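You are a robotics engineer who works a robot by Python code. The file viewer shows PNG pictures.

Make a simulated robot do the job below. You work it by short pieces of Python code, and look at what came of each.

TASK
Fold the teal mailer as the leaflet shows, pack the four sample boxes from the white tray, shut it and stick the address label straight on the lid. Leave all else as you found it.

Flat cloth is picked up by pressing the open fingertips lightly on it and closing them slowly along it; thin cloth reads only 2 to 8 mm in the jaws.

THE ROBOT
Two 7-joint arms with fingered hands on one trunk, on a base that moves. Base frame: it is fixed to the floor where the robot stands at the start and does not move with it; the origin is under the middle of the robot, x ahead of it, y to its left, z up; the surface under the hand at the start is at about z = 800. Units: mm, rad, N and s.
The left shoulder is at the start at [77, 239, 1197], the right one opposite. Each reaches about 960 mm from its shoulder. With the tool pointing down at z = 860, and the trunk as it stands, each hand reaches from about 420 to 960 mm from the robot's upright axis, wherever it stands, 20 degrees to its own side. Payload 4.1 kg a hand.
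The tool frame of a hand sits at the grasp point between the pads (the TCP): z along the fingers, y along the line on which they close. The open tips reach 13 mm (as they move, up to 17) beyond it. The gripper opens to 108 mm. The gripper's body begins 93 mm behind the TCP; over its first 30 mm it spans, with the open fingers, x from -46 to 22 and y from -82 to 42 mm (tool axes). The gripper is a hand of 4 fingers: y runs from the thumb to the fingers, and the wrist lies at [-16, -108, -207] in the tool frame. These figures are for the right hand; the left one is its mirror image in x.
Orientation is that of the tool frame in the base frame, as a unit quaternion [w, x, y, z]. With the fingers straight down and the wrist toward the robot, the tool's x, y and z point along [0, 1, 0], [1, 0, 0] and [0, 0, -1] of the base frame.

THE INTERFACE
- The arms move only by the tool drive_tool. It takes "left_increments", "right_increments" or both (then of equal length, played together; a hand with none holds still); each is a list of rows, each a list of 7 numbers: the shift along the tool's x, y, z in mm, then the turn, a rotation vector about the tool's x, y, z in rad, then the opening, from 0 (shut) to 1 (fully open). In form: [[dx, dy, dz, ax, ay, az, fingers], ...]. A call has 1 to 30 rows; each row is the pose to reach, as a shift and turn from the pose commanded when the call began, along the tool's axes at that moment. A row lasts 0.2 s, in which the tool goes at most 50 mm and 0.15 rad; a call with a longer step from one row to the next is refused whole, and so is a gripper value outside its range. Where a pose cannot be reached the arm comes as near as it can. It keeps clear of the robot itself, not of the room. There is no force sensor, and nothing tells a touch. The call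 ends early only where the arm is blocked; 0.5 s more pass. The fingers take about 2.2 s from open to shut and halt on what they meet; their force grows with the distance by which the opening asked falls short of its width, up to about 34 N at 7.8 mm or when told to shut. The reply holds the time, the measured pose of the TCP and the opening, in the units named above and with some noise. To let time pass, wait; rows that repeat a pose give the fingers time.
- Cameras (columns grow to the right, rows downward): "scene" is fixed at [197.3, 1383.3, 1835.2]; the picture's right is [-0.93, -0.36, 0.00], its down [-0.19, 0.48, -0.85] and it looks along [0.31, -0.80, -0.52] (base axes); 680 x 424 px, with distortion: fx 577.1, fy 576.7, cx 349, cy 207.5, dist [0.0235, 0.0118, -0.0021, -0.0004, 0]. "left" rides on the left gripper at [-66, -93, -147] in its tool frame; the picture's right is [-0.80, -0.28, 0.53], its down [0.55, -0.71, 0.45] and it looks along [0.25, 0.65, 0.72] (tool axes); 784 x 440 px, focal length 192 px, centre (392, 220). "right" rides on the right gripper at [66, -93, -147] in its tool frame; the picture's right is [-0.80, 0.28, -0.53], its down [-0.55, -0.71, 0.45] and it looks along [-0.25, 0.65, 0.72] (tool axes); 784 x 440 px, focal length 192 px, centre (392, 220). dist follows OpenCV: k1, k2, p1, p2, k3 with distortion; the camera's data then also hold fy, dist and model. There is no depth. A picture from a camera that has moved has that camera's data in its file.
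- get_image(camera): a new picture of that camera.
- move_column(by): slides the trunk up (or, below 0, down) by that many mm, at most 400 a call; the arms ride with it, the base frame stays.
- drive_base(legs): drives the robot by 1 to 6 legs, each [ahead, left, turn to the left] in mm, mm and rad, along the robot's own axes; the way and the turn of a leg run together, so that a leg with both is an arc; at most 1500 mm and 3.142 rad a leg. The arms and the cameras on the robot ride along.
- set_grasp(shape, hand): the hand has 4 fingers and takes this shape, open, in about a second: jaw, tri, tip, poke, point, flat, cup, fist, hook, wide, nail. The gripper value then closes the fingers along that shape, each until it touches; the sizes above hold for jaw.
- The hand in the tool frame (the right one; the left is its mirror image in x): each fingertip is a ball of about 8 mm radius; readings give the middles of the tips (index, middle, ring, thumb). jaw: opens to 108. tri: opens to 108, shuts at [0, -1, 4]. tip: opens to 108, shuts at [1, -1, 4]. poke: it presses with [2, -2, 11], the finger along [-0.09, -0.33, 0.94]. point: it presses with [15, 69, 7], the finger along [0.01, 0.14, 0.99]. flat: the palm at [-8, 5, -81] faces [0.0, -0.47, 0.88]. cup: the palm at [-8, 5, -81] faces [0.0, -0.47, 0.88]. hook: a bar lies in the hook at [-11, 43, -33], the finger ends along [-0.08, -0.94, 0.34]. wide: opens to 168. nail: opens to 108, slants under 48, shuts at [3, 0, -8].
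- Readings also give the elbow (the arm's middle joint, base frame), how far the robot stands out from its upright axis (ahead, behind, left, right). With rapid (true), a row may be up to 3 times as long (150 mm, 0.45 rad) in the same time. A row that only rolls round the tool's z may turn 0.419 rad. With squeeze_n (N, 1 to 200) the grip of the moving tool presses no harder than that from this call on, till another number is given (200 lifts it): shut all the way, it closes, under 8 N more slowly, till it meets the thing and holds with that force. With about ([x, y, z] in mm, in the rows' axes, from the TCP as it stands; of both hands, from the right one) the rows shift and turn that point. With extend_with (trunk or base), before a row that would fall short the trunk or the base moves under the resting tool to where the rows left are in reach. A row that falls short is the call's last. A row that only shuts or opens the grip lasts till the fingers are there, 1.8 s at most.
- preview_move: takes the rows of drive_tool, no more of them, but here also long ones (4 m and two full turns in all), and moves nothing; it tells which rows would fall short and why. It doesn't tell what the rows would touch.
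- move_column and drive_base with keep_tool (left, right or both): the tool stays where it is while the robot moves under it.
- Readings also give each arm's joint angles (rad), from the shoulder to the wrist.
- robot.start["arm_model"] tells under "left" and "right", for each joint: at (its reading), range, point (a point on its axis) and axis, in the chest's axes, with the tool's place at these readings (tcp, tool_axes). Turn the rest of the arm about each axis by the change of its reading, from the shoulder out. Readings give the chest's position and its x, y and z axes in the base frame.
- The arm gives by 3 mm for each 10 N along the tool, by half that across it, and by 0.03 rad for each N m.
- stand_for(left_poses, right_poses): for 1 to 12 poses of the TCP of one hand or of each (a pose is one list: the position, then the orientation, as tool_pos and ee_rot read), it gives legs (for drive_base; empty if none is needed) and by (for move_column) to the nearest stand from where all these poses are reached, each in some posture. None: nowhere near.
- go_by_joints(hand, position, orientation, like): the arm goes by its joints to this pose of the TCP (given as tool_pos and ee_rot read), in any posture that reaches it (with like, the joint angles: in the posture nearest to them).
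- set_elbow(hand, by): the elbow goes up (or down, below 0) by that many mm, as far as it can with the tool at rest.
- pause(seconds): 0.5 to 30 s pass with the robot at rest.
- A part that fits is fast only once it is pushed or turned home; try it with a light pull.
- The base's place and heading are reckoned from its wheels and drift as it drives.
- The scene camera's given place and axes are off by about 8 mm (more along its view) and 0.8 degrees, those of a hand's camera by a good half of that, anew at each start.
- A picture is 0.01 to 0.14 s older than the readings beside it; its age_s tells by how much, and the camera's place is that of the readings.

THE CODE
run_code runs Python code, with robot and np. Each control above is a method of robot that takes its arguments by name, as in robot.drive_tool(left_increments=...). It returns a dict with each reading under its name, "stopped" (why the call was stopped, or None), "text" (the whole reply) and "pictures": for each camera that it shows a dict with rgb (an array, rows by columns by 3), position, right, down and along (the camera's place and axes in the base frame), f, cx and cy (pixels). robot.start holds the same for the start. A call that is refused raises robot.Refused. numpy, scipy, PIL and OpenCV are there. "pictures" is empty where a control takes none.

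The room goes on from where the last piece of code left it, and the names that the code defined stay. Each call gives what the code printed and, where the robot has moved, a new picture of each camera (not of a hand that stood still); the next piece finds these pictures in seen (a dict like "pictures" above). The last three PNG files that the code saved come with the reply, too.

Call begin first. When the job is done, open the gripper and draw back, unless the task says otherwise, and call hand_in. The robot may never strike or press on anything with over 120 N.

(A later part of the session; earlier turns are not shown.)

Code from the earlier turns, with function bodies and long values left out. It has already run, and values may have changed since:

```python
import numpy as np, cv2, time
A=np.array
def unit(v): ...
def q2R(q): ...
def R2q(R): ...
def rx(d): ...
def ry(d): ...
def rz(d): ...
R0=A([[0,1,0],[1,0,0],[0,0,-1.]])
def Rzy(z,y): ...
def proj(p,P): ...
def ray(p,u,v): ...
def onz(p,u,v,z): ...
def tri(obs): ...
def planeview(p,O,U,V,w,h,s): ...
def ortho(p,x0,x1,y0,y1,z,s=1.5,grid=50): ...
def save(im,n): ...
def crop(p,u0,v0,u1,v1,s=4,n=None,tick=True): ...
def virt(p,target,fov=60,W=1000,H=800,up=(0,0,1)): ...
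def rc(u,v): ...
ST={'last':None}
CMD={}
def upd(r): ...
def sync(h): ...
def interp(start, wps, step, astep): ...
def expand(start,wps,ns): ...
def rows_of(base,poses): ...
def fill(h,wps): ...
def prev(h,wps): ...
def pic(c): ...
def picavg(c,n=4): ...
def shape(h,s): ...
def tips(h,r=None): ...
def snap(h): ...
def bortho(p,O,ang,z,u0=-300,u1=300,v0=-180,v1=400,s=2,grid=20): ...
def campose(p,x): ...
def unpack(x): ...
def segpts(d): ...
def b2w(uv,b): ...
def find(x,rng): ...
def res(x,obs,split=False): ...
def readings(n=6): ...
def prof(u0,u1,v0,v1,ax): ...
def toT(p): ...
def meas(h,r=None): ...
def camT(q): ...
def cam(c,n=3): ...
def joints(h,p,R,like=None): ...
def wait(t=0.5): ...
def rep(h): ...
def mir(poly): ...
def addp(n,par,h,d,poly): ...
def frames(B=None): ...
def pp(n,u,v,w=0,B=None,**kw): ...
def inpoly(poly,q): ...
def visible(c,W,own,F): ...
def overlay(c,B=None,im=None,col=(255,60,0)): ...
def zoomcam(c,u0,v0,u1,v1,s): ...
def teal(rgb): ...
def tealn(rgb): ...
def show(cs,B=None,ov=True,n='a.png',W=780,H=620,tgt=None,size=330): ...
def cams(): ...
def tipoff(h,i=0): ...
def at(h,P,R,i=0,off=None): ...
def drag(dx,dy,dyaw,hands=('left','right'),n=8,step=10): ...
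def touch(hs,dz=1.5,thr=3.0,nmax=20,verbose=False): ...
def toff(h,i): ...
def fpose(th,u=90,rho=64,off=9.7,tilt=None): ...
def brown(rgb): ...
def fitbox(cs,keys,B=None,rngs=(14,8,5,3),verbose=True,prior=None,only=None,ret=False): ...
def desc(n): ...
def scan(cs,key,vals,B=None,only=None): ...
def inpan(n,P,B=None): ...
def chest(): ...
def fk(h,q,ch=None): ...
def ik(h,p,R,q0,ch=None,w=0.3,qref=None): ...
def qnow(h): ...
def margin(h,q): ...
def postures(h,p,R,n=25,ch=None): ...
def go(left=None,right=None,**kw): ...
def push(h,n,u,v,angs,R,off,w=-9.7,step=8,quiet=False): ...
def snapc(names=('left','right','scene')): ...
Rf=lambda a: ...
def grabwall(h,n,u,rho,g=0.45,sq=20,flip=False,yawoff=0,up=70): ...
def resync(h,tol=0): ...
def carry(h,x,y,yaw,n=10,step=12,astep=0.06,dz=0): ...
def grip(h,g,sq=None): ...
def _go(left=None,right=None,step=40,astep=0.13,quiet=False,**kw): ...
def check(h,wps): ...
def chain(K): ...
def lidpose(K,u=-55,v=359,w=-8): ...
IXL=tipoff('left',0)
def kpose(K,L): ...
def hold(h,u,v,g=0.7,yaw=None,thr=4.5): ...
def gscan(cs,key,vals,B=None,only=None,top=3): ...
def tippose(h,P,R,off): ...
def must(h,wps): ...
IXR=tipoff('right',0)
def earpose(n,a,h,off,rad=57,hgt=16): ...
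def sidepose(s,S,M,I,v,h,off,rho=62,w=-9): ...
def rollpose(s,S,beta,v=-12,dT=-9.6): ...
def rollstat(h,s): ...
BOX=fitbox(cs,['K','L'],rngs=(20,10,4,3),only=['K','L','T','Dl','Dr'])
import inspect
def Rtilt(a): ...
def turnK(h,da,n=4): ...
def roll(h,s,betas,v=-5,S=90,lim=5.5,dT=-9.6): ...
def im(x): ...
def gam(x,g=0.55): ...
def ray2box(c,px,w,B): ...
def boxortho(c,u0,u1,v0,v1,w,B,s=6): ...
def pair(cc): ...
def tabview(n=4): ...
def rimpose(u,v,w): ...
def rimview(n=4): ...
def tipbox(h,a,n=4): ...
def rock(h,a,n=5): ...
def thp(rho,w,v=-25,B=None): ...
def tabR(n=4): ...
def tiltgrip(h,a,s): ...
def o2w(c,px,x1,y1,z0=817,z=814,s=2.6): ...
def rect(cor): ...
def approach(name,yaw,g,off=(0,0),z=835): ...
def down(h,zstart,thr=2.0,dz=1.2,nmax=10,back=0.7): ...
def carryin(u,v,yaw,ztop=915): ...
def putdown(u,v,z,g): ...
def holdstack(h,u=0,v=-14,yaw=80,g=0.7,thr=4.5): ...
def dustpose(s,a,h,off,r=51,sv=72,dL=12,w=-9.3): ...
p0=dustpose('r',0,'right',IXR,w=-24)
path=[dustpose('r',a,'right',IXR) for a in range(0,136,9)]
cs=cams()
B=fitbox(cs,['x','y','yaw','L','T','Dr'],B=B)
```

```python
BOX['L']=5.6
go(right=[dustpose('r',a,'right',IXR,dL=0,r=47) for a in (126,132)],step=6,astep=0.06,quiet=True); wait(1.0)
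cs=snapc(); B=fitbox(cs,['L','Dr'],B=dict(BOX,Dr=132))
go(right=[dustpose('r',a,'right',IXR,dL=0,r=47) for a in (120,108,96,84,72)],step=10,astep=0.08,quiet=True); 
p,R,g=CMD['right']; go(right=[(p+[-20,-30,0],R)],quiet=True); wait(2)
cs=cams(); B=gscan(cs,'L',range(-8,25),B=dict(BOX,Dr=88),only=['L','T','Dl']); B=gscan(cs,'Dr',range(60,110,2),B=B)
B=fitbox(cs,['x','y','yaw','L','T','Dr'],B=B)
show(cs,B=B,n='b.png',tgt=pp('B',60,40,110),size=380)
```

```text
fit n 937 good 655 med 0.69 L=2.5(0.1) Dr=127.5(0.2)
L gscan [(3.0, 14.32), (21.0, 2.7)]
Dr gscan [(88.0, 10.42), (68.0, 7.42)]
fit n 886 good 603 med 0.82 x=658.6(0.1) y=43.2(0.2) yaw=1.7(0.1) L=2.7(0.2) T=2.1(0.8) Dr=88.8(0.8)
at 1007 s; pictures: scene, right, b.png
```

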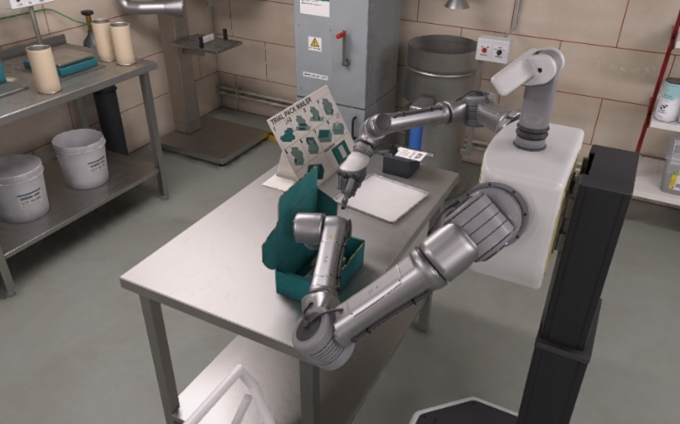

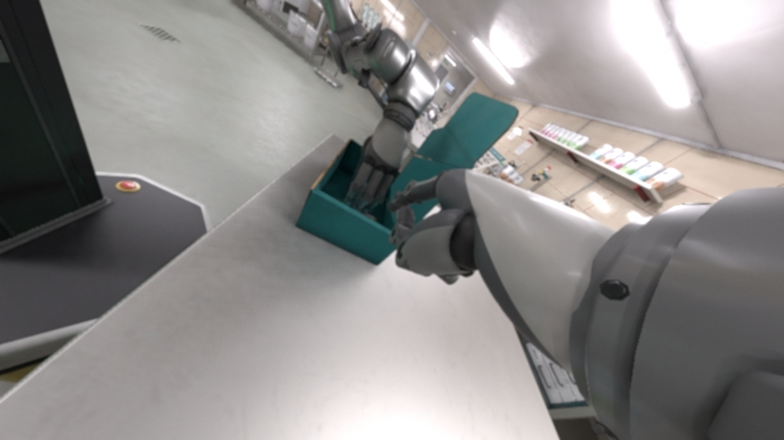

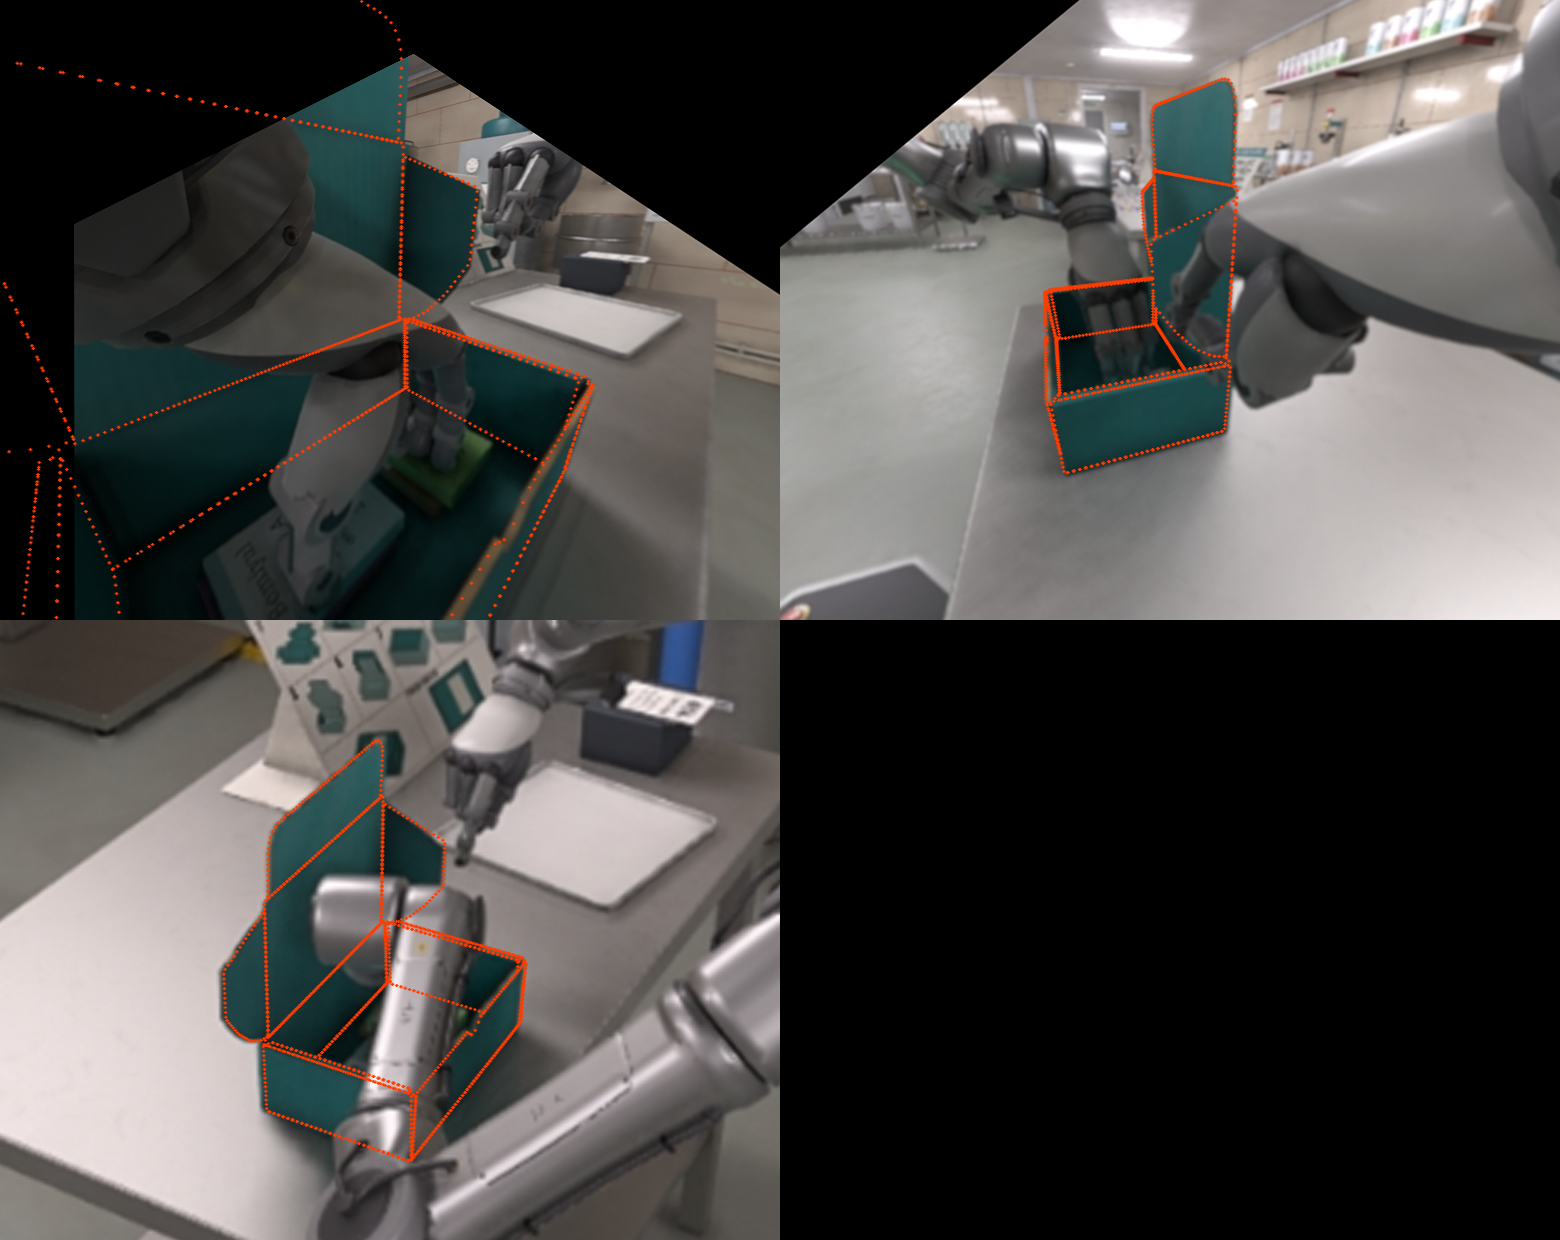

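```python
BOX['L']=3
go(right=[dustpose('r',a,'right',IXR,dL=0,r=47) for a in (72,84,96,108,120,130,138)],step=10,astep=0.08,quiet=True); wait(0.7)
cs=snapc(); B=fitbox(cs,['L','Dr'],B=dict(BOX,Dr=134,L=0))
go(right=[dustpose('r',a,'right',IXR,dL=0,r=47) for a in (126,114,102,90,76)],step=10,astep=0.08,quiet=True); 
p,R,g=CMD['right']; go(right=[(p+[-30,-50,0],R),(pp('B',260,-30,140),rz(80)@R0)],quiet=True)
BOX['Dr']=92
p,R,g=CMD['left']; go(left=[(p+[0,0,100],R),(pp('B',-250,-30,135),R)],step=25,quiet=True)
shape('left','point')
cs=cams(); B=fitbox(cs,['x','y','yaw','L','T','Dr'],B=BOX); BOX.update(B)
show(cs,B=B,n='b.png',tgt=pp('B',0,40,110),size=380)
```

```text
fit n 921 good 591 med 0.85 L=-0.2(0.1) Dr=133.8(0.2)
left point [[-15.6, 72.5, -1.7], [10.7, -7.7, -55.5], [26.5, -9.4, -63.9], [-11.1, 36.1, -28.8]] None
fit n 1209 good 970 med 0.56 x=660.7(0.2) y=43.3(0.2) yaw=1.4(0.1) L=0.3(0.2) T=2.8(0.7) Dr=99.3(1.1)
at 1021 s; pictures: scene, right, left, b.png
```

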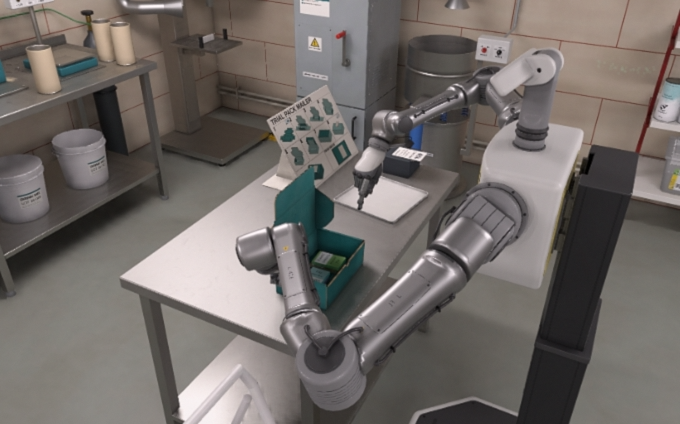

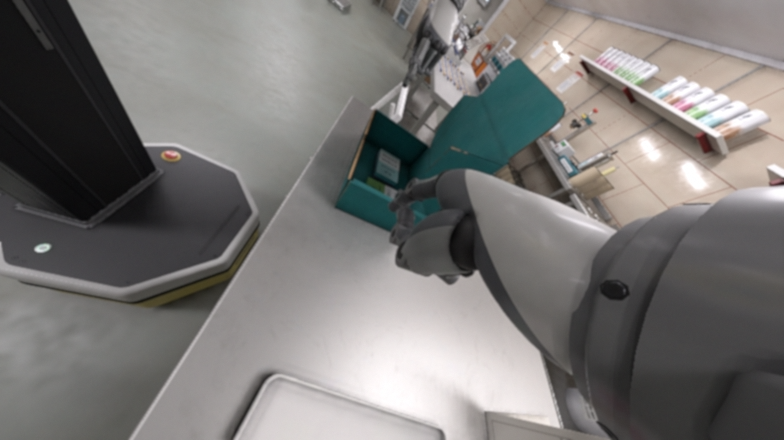

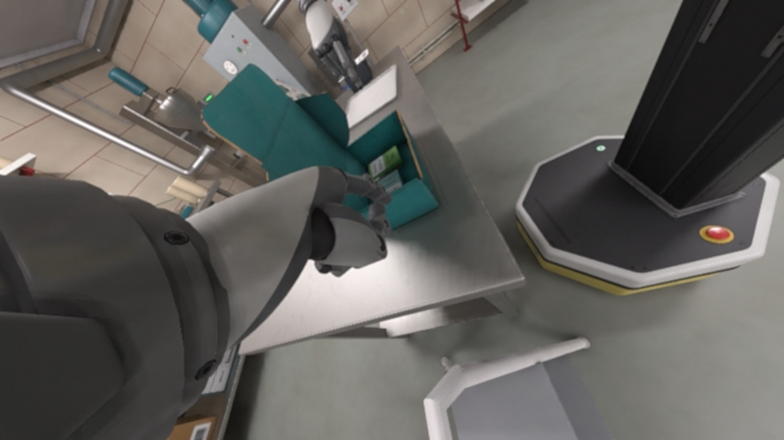

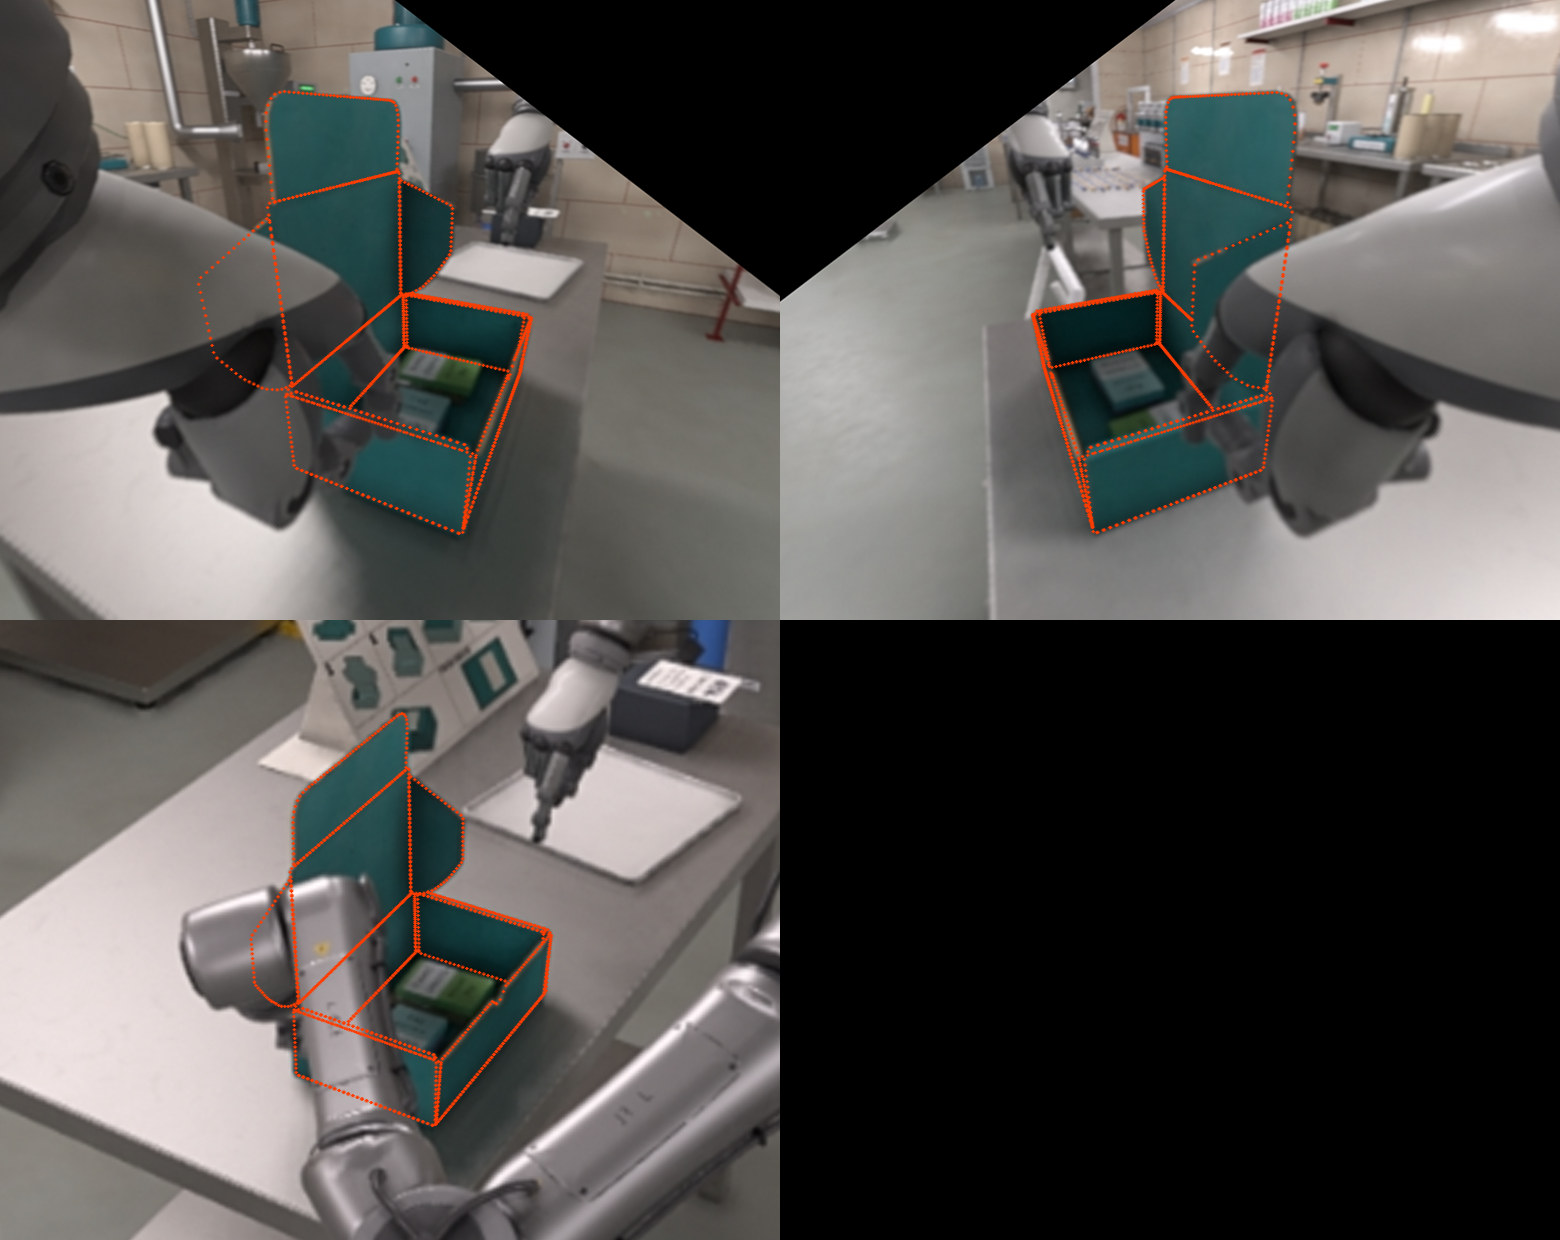

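```python
shape('right','jaw')
R=rz(BOX['yaw']+60)@R0
wps=[(pp('B',220,-65,135),R,0.7),(pp('B',5,-55,135),R),(pp('B',5,-8,125),R)]
must('right',wps+[(pp('B',5,-8,33),R)])
go(right=wps,quiet=True); wait(0.7); resync('right')
go(right=[(pp('B',5,-8,44),R)],step=20,quiet=True); touch(['right'],thr=4.5)
cs=snapc(); B=fitbox(cs,['x','y','yaw','L','Dr'],B=BOX); BOX.update(B)
p0=dustpose('l',0,'left',IXL,w=-24)
path=[dustpose('l',a,'left',IXL,dL=12 if a<90 else 3,r=51 if a<90 else 47) for a in range(0,127,9)]
wps=[(pp('B',-300,20,140),rz(-90)@R0),(p0[0]+[10,60,0],p0[1]),p0]
must('left',wps+path)
go(left=wps,step=25); wait(0.5)
cs=snapc(); show(cs,n='b.png',tgt=pp('B',-60,40,110),size=380); print(inpan('Dl',tips('left')).round(1)[0])
```

```text
right jaw [[8.9, 61.9, 2.9], [-10.2, 57.9, 4.2], [-28.2, 50.1, 1.5], [-6.4, -57.2, 3.1]] None
right touch: cmd [652.8  38.1 830.8] meas [650.5  39.7 836.6] tips z [832.6 833.1 836.7 833.3]
fit n 943 good 702 med 0.68 x=659.5(0.1) y=43.6(0.2) yaw=1.3(0.1) L=-0.1(0.1) Dr=97.1(0.4)
left at [778.3 270.7 932.5] err [-6.7  2.8 -2.3] rot err [-0.4 -0.1 -0.2] gap 0.0 elbow [ 478.  481. 1095.] q [ 0.86  0.79 -0.5   1.28  1.89 -1.55 -1.25]
[-162.7  223.9  -17.5]
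at 1037 s; pictures: scene, right, left, b.png
```

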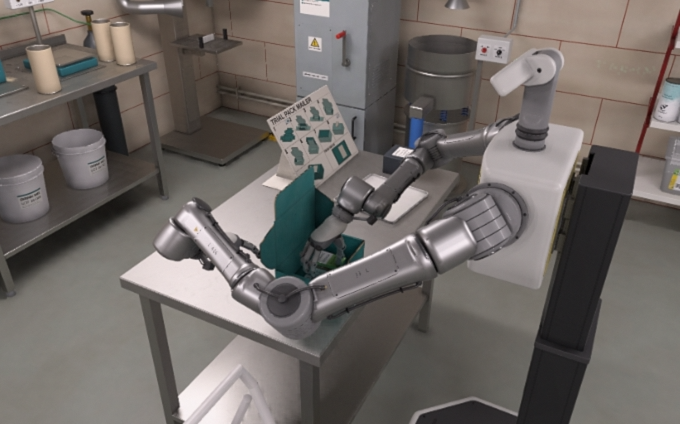

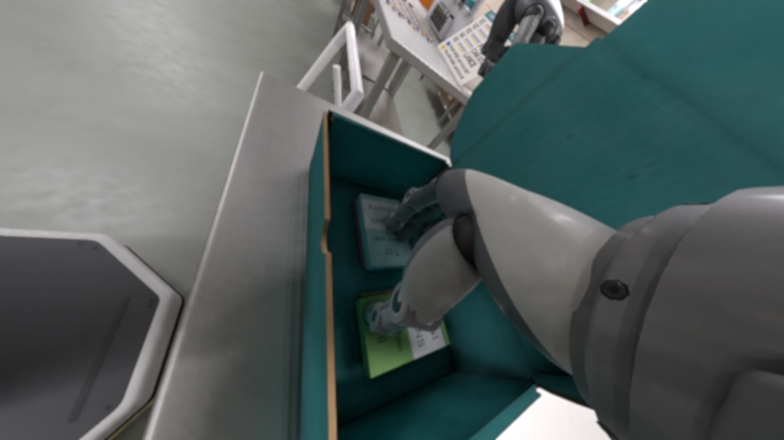

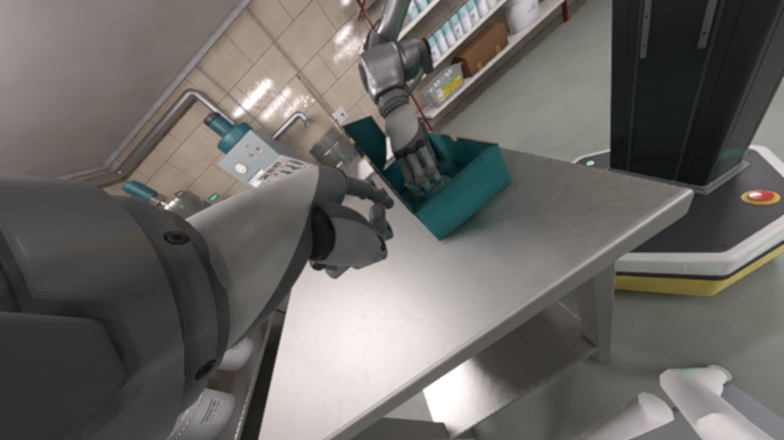

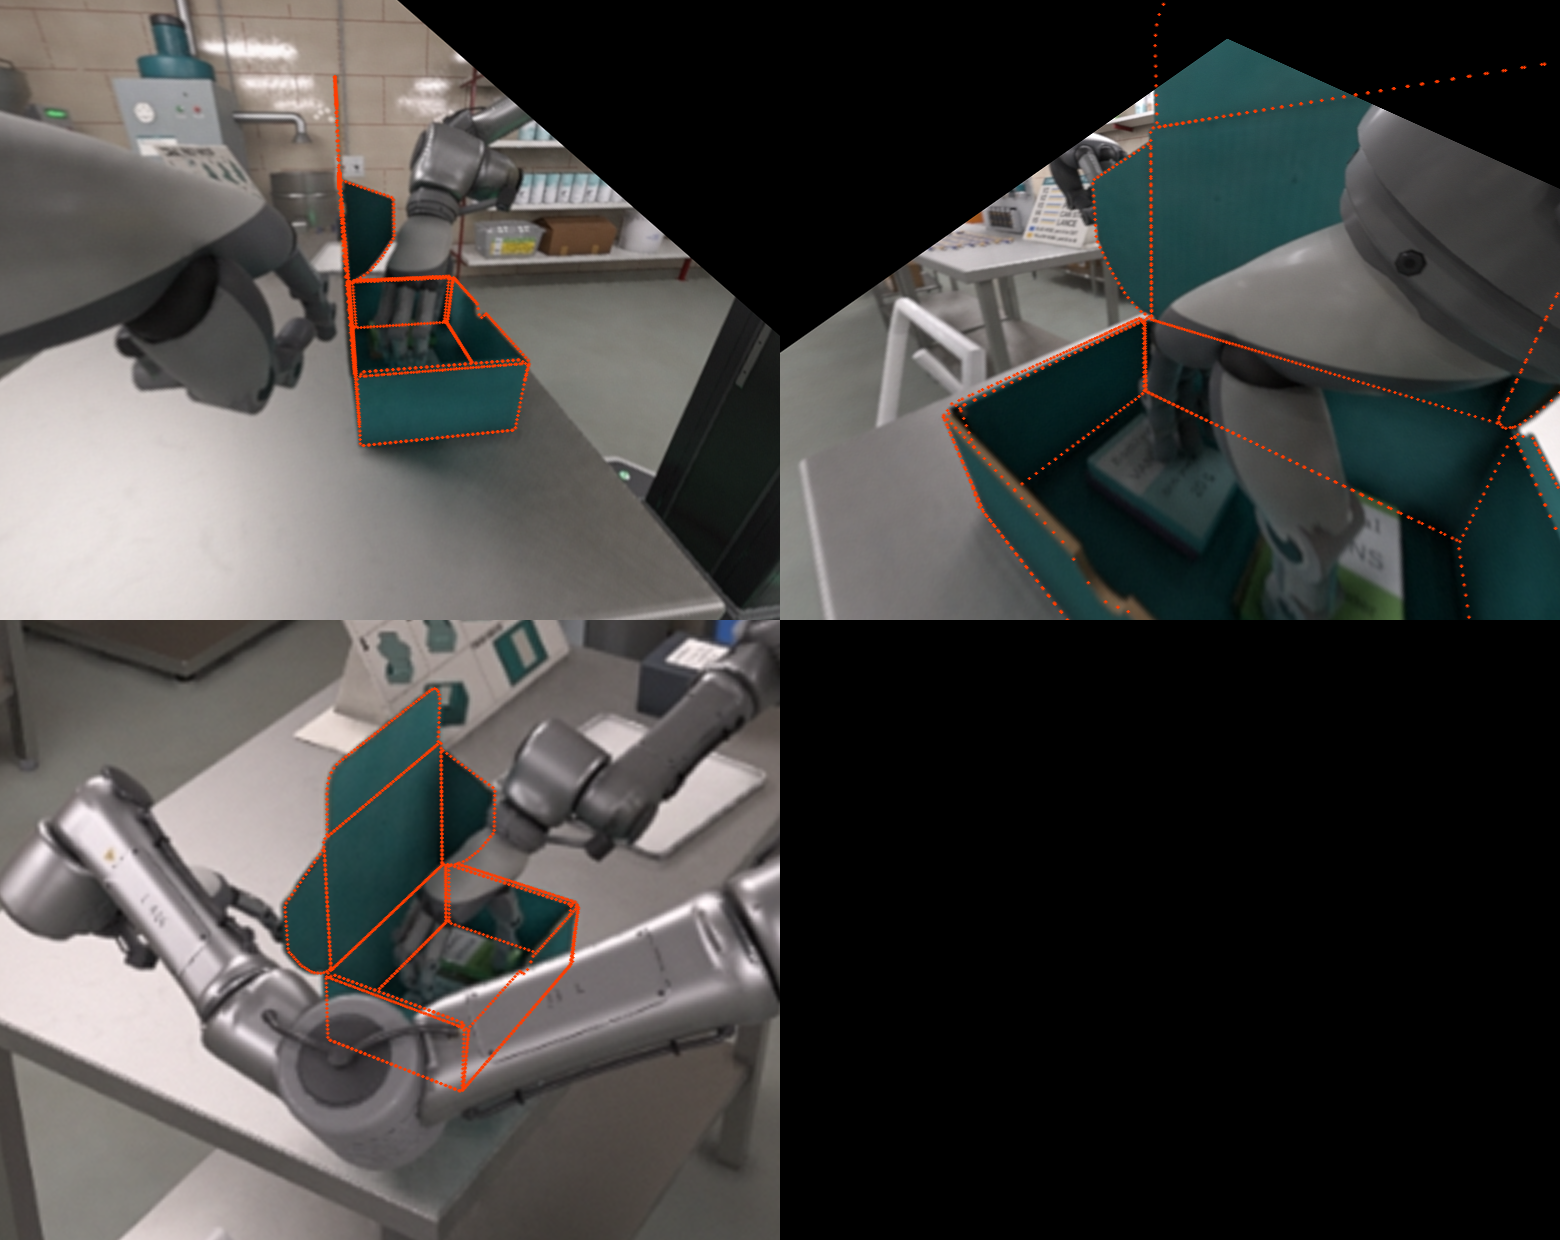

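```python
go(left=path[:8],step=8,astep=0.06); 
cs=snapc(); B=gscan(cs,'L',range(-5,25),B=dict(BOX,Dl=66),only=['L','T','Dr']); B=gscan(cs,'Dl',range(30,90,2),B=B); print(inpan('Dl',tips('left'),B).round(1)[0])
assert B['Dl']>45
go(left=path[8:],step=8,astep=0.06); wait(0.7)
cs=cams(); B=gscan(cs,'L',range(-10,25),B=dict(BOX,Dl=125),only=['L','T','Dr']); B=gscan(cs,'Dl',range(100,150,2),B=B)
B=fitbox(cs,['x','y','yaw','L','T','Dl','Dr'],B=B)
show(cs,B=B,n='b.png',tgt=pp('B',-60,40,110),size=380); print(inpan('Dl',tips('left'),B).round(1)[0])
```

```text
left at [693.5 254.1 932.3] err [-7.1  3.6 -0.4] rot err [-0.2 -0.   0.2] gap 0.0 elbow [ 386.  551. 1071.] q [ 0.58  0.96 -0.45  1.83  1.83 -1.24 -0.89]
L gscan [(12.0, 11.02), (-5.0, 3.88), (4.0, 3.73)]
Dl gscan [(66.0, 9.2), (34.0, 5.62)]
[-158.9  232.7  -14.2]
left at [665.4 198.3 934.9] err [-7.1  2.5 -3.1] rot err [-0.3 -0.  -0.1] gap 103.4 elbow [ 337.  551. 1033.] q [ 0.39  0.94 -0.52  2.24  1.07 -0.96  0.01]
L gscan [(5.0, 17.33), (22.0, 3.64)]
Dl gscan [(124.0, 7.88), (106.0, 5.26)]
fit n 960 good 735 med 0.65 x=660.4(0.1) y=43.2(0.2) yaw=1.4(0.1) L=5.5(0.1) T=1.2(0.6) Dl=123.6(0.3) Dr=95.6(0.5)
[-153.9  227.    -8.9]
at 1044 s; pictures: scene, left, b.png
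```

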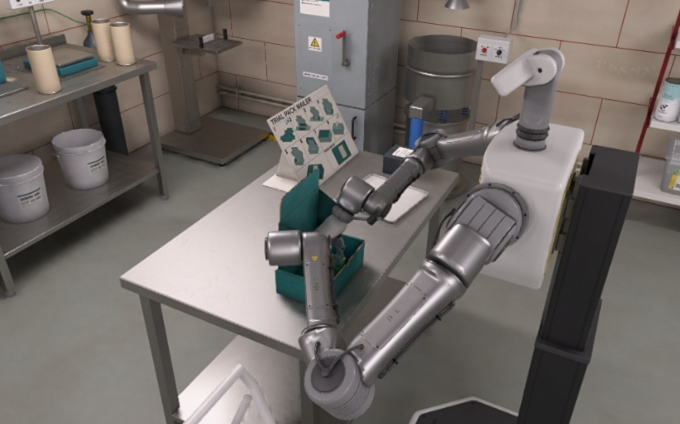

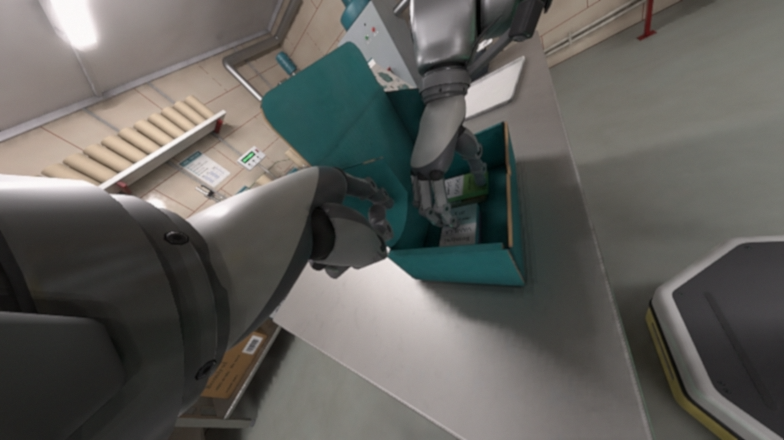

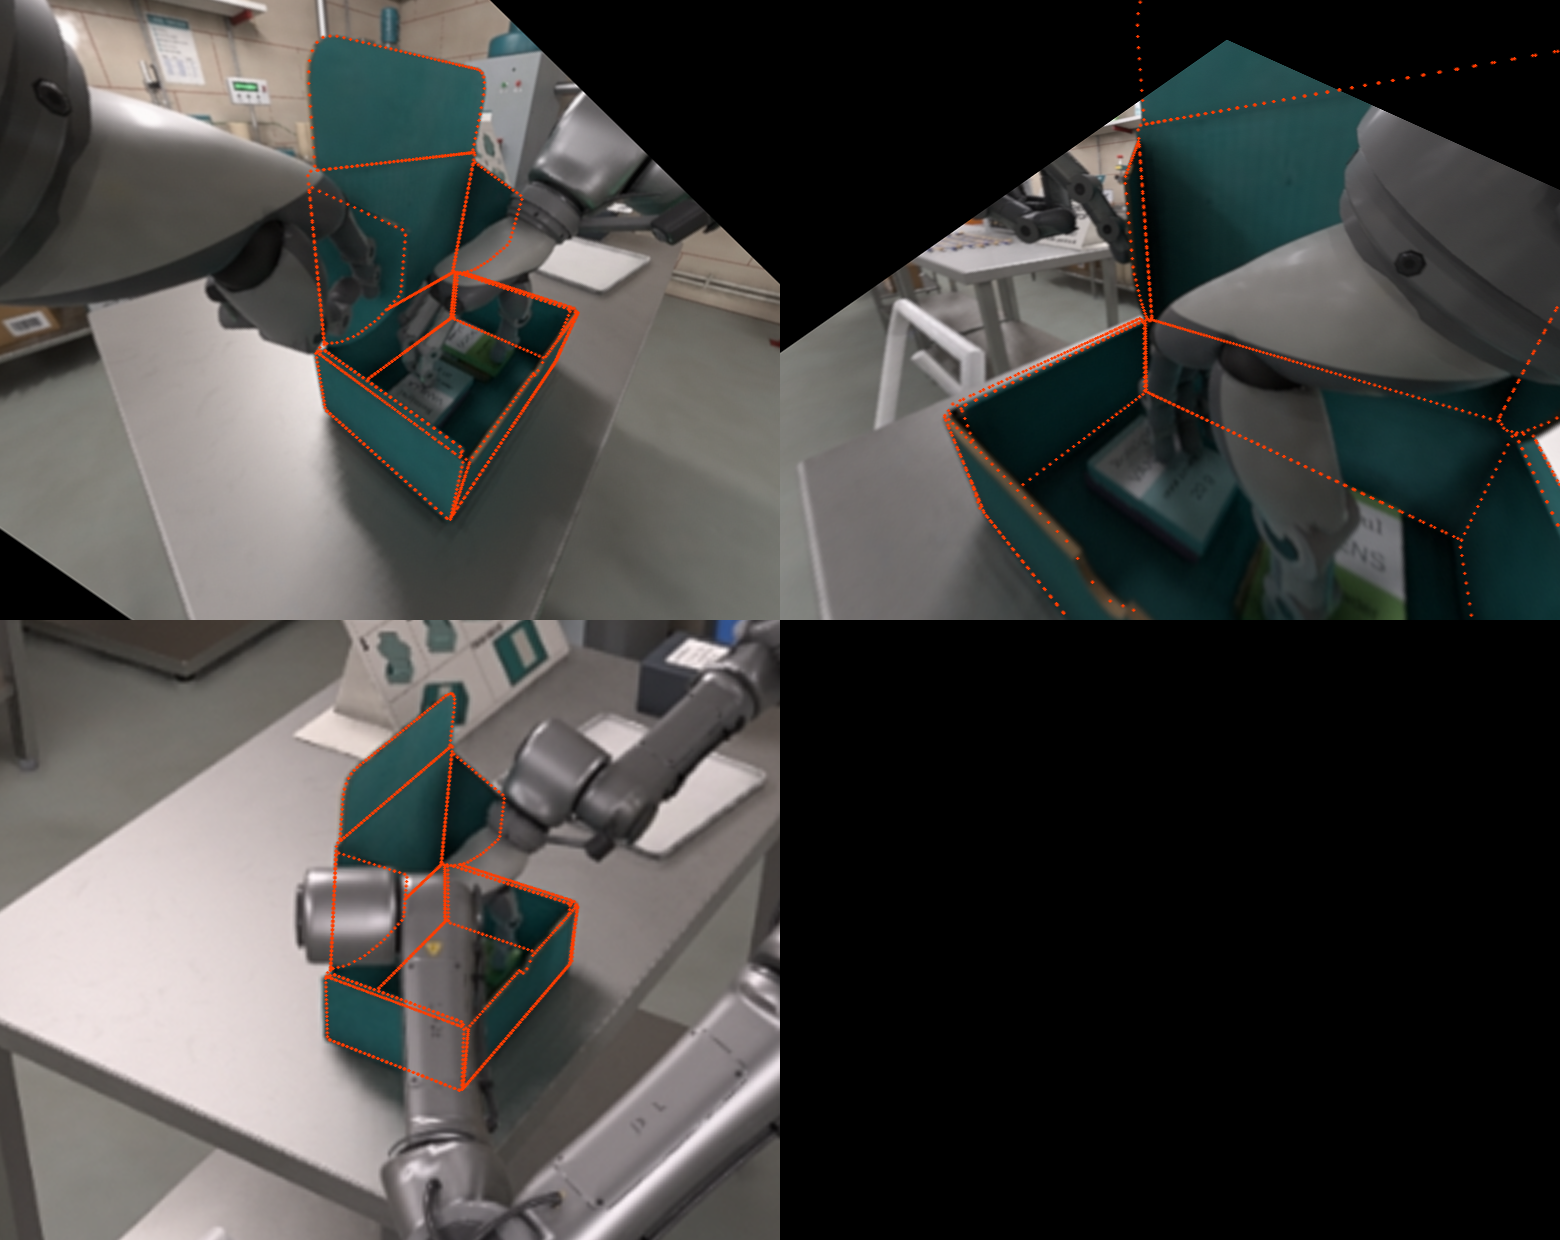

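```python
go(left=[dustpose('l',135,'left',IXL,dL=3,r=47)],step=5,astep=0.06,quiet=True); wait(0.7)
cs=snapc(); B=fitbox(cs,['L','Dl'],B=dict(B,Dl=130,L=3))
go(left=[dustpose('l',a,'left',IXL,dL=0,r=47) for a in (124,112,100,88,74)],step=10,astep=0.08,quiet=True)
p,R,g=CMD['left']; go(left=[(p+[-30,50,0],R),(pp('B',-270,-40,130),rz(-75)@R0)],quiet=True)
p,R,g=CMD['right']; go(right=[(p+[0,0,60],R),(pp('B',5,-55,135),R),(pp('B',240,-75,135),R)],step=25,quiet=True)
cs=cams(); B=gscan(cs,'Dl',range(70,110,2),B=dict(B,L=3))
B=fitbox(cs,['x','y','yaw','F','K','L','T','Dl','Dr'],B=B); BOX.update(B)
show(cs,B=B,n='b.png',tgt=pp('B',0,40,110),size=380)
print(ST['last']['trunk travel left (down, up)'],ST['last']['robot x, y, heading'],ST['last']['chest position'],ST['last']['stands out'])
```

```text
fit n 1012 good 716 med 0.73 L=0.1(0.1) Dl=128.5(0.2)
Dl gscan [(86.0, 7.11)]
fit n 1256 good 1095 med 0.47 x=661.1(0.2) y=43.1(0.2) yaw=1.4(0.1) F=87.6(0.2) K=87.8(0.9) L=1.4(1.4) T=2.5(0.9) Dl=92.7(1.3) Dr=99.3(1.1)
[-741.0, 199.0] [175.1, 207.1, -0.104] [179.5, 204.8, 1232.7] [551.0, 289.0, 671.0, 664.0]
at 1055 s; pictures: scene, right, left, b.png
```

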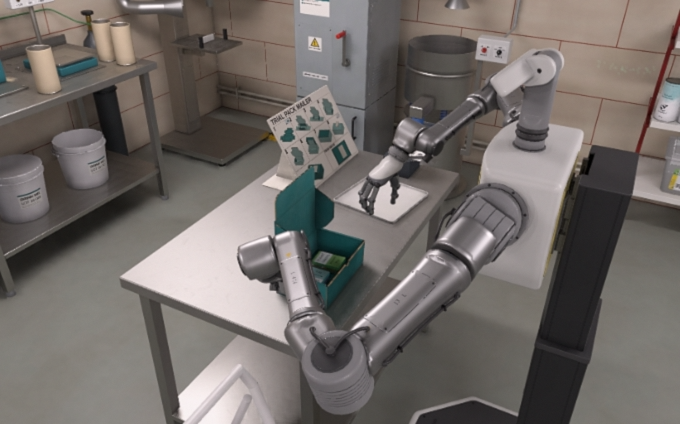

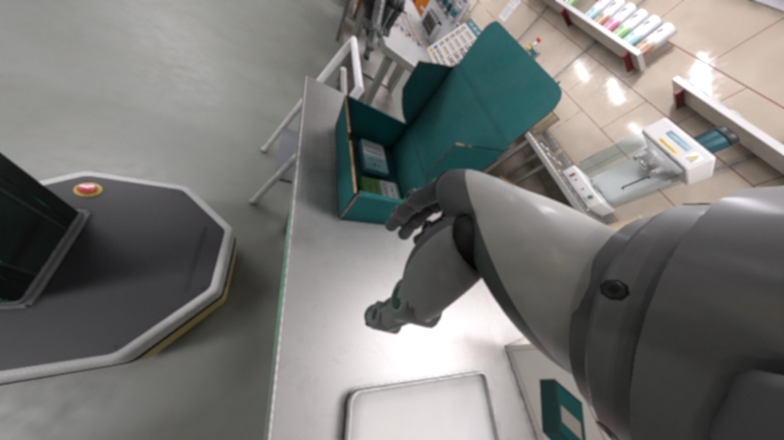

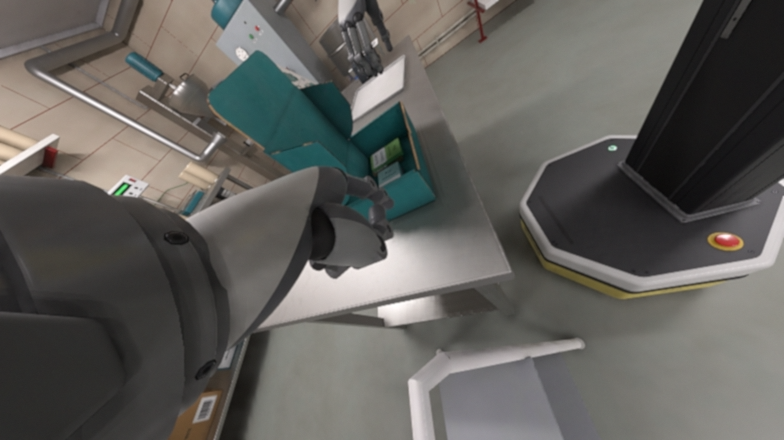

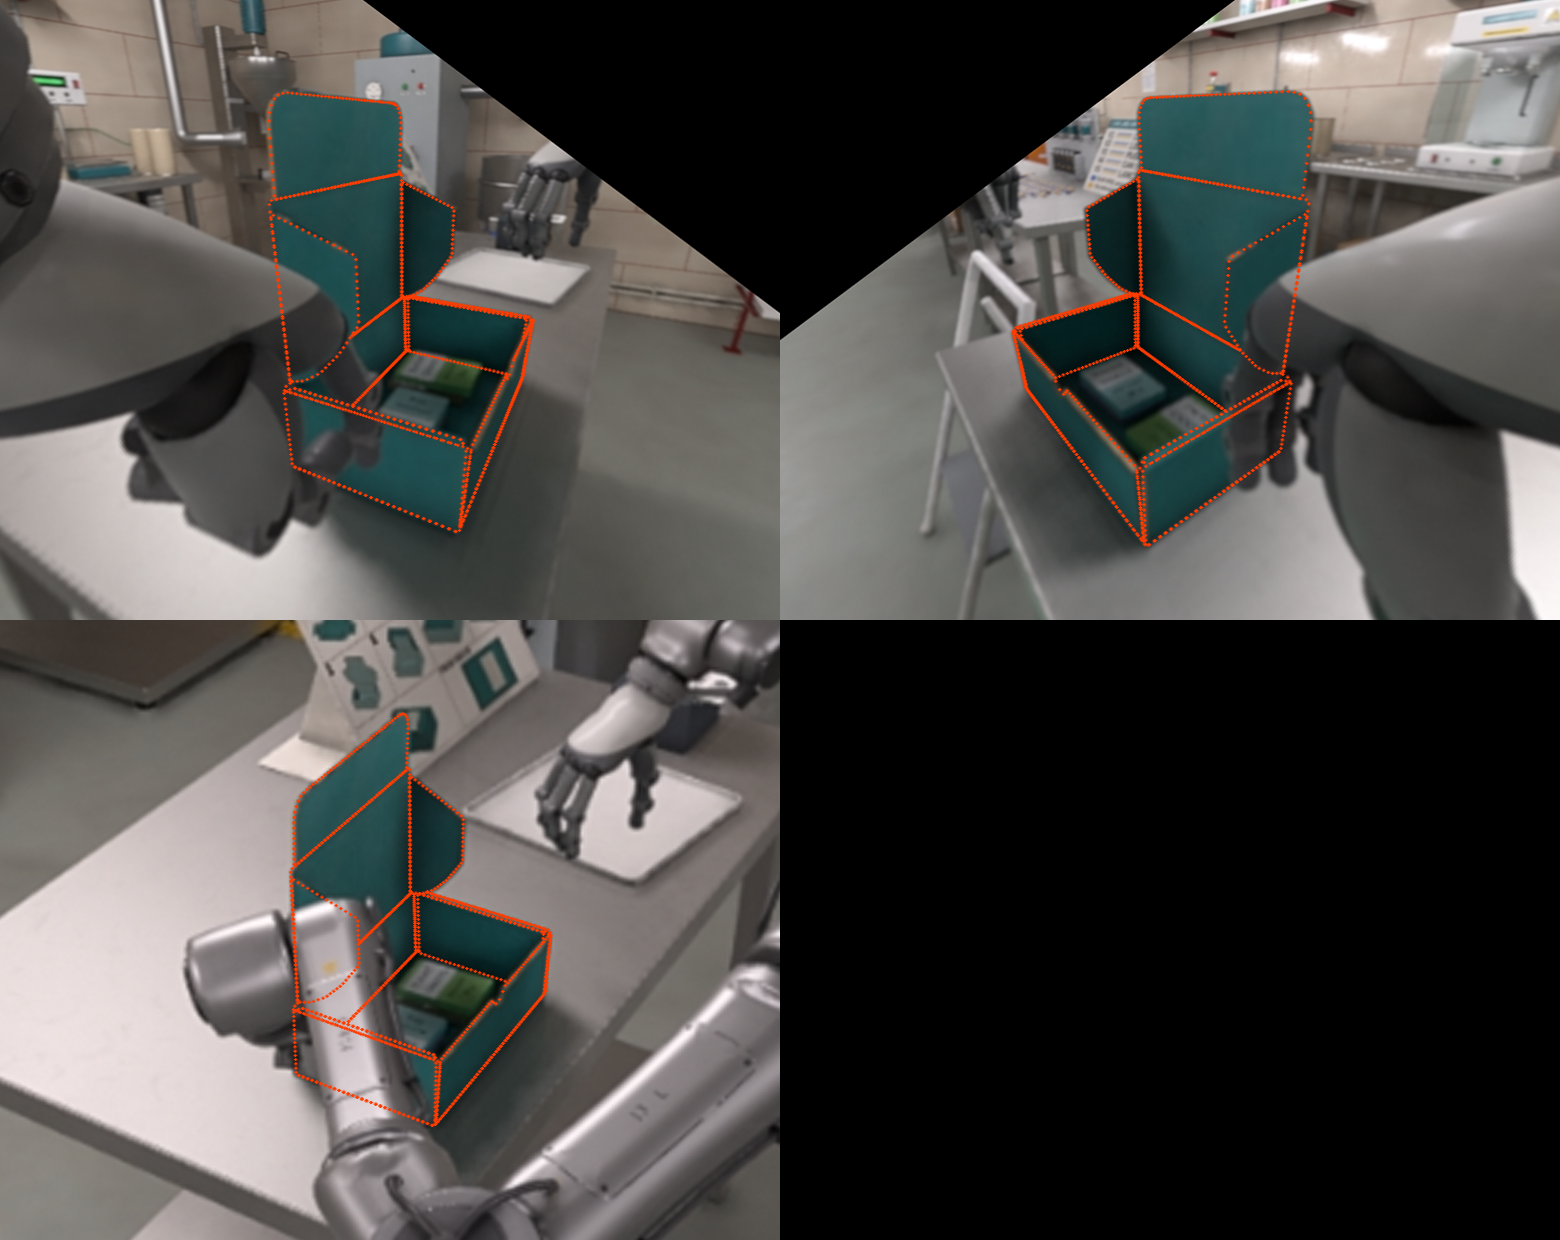

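```python
def tuckpose(th,T,phi,u0=10,rho=45):
    P=pp('T',u0,303+rho,0,L=90+th-BOX['K'],T=T); R=rz(BOX['yaw'])@ry(-phi)@R0
    return (P-R@A([0,0,4.]),R)
def cornerpose(th,T,rT=55,rL=18,u0=10,wT=-9.4,wL=-9.4):
    kw=dict(L=90+th-BOX['K'],T=T)
    Pt=pp('T',u0,303+rT,wT,**kw); Pf=pp('L',u0,303-rL,wL,**kw); inw=rz(BOX['yaw'])[:,0]
    dv=Pf-Pt; tilt=np.degrees(np.arctan2(dv[2],dv@inw)); half=np.linalg.norm(dv)/2; g=(half-7.3)/54.7
    R=rz(BOX['yaw'])@ry(-tilt)@R0
    return (Pf-R@A([0,half,4.]),R,float(g)),tilt
for th,T in [(0,72),(0,100),(20,100),(40,102),(55,104),(64,104),(70,102)]:
    for rT,rL in [(55,18),(45,30)]:
        (p,R,g),tl=cornerpose(th,T,rT,rL); print(th,T,rT,rL,p.round(0),round(tl),round(g,2))
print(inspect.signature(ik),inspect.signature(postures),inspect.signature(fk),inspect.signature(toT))
TP=[tuckpose(0,2,10),tuckpose(4,10,30),tuckpose(0,45,55),tuckpose(0,80,72),tuckpose(0,108,85)]
for p,R in TP: print(p.round(0))
for h in ('right','left'):
    print(h,check(h,[(TP[0][0]+[-60,0,90],TP[0][1]),(TP[0][0]+[0,0,50],TP[0][1])]+TP))
```

```text
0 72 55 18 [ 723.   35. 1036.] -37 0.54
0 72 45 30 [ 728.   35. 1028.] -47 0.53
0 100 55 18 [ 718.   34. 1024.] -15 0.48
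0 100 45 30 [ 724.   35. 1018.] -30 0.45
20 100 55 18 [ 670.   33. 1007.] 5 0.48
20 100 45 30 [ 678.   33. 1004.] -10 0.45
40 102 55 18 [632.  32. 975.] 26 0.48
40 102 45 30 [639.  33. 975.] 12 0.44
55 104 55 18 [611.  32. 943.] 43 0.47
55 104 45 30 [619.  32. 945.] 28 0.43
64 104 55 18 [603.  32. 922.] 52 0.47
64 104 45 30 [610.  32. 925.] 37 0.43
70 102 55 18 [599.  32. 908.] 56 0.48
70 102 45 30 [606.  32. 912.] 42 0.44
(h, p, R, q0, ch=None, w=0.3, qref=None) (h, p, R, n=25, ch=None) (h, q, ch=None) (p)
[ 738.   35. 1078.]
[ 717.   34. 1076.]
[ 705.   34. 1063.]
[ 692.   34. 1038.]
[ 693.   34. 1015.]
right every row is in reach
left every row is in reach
at 1055 s; pictures: scene
```

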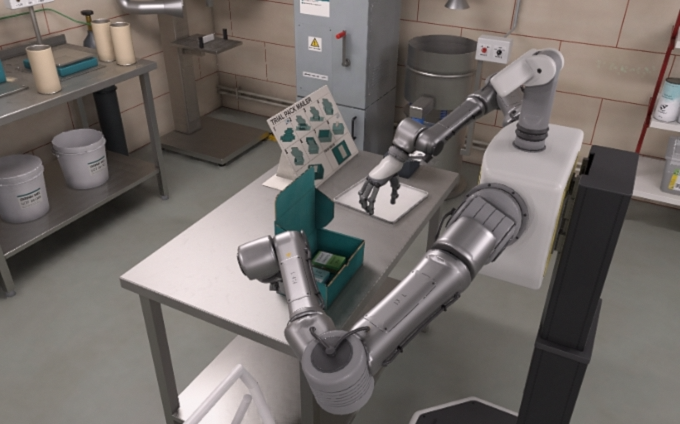

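```python
CP=[cornerpose(th,T,52,24)[0] for th,T in [(0,72),(0,100),(20,100),(40,102),(55,104),(64,104),(70,102),(76,98)]]
for h in ('right','left'):
    print(h,check(h,[(TP[0][0]+[-60,0,90],TP[0][1])]+CP))
for (p,R,g) in CP:
    ps=postures('right',p,R)
    print(p.round(0),len(ps) if ps is not None else None, [np.round(q,2).tolist() for q in ps[:2]] if ps else '')
```

```text
right every row is in reach
left every row is in reach
Traceback (most recent call last):
  File "code129", line 6, in <module>
    print(p.round(0),len(ps) if ps is not None else None, [np.round(q,2).tolist() for q in ps[:2]] if ps else '')
                                                           ~~~~~~~~^^^^^
ValueError: setting an array element with a sequence. The requested array has an inhomogeneous shape after 1 dimensions. The detected shape was (3,) + inhomogeneous part.
at 1055 s; pictures: scene
```

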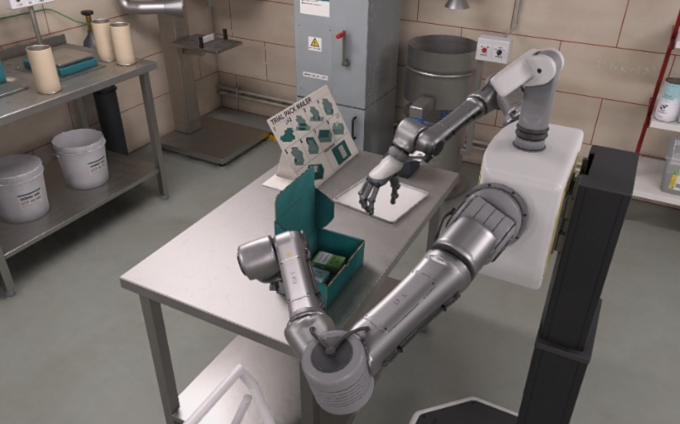

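```python
th0=BOX['K']+BOX['L']-90; print(th0)
p,R=tuckpose(th0,BOX['T'],12)
wps=[(A([640,-200,1120.]),rz(30)@ry(-12)@R0,0.4),(p+[-50,0,75],R),(p+[0,0,60],R)]
must('right',wps+[(p,R)])
go(right=wps); wait(0.5)
cs=cams(); B=fitbox(cs,['x','y','yaw','L','T'],B=BOX); BOX.update(B)
th0=BOX['K']+BOX['L']-90; p,R=tuckpose(th0,BOX['T'],12)
go(right=[(p+[0,0,35],R),(p,R)],step=10); wait(0.5)
print(inpan('T',tips('right')).round(1))
cs=snapc(); show(cs,n='b.png',tgt=pp('B',0,60,200),size=380)
```

```text
-0.7546212887345547
STOPPED: None ['right hand out of reach, approached as far as the arm can: row 5 (row 5: joint 4, 6 at its end (1 is at the shoulder); short by 29.0 mm and 0.087 rad)']
right at [ 632.6 -198.7 1092. ] err [-107.3 -233.6  -45.8] rot err [-0.8  2.  33.3] gap 42.8 elbow [ 415. -366.  960.] q [ 0.54  0.45  0.09  2.52  0.93 -2.02  0.27]
Traceback (most recent call last):
  File "code130", line 5, in <module>
    go(right=wps); wait(0.5)
    ~~^^^^^^^^^^^
  File "code31", line 8, in go
    return _go(left=left,right=right,**kw)
RuntimeError: move did not finish
at 1058 s; pictures: scene, right
```

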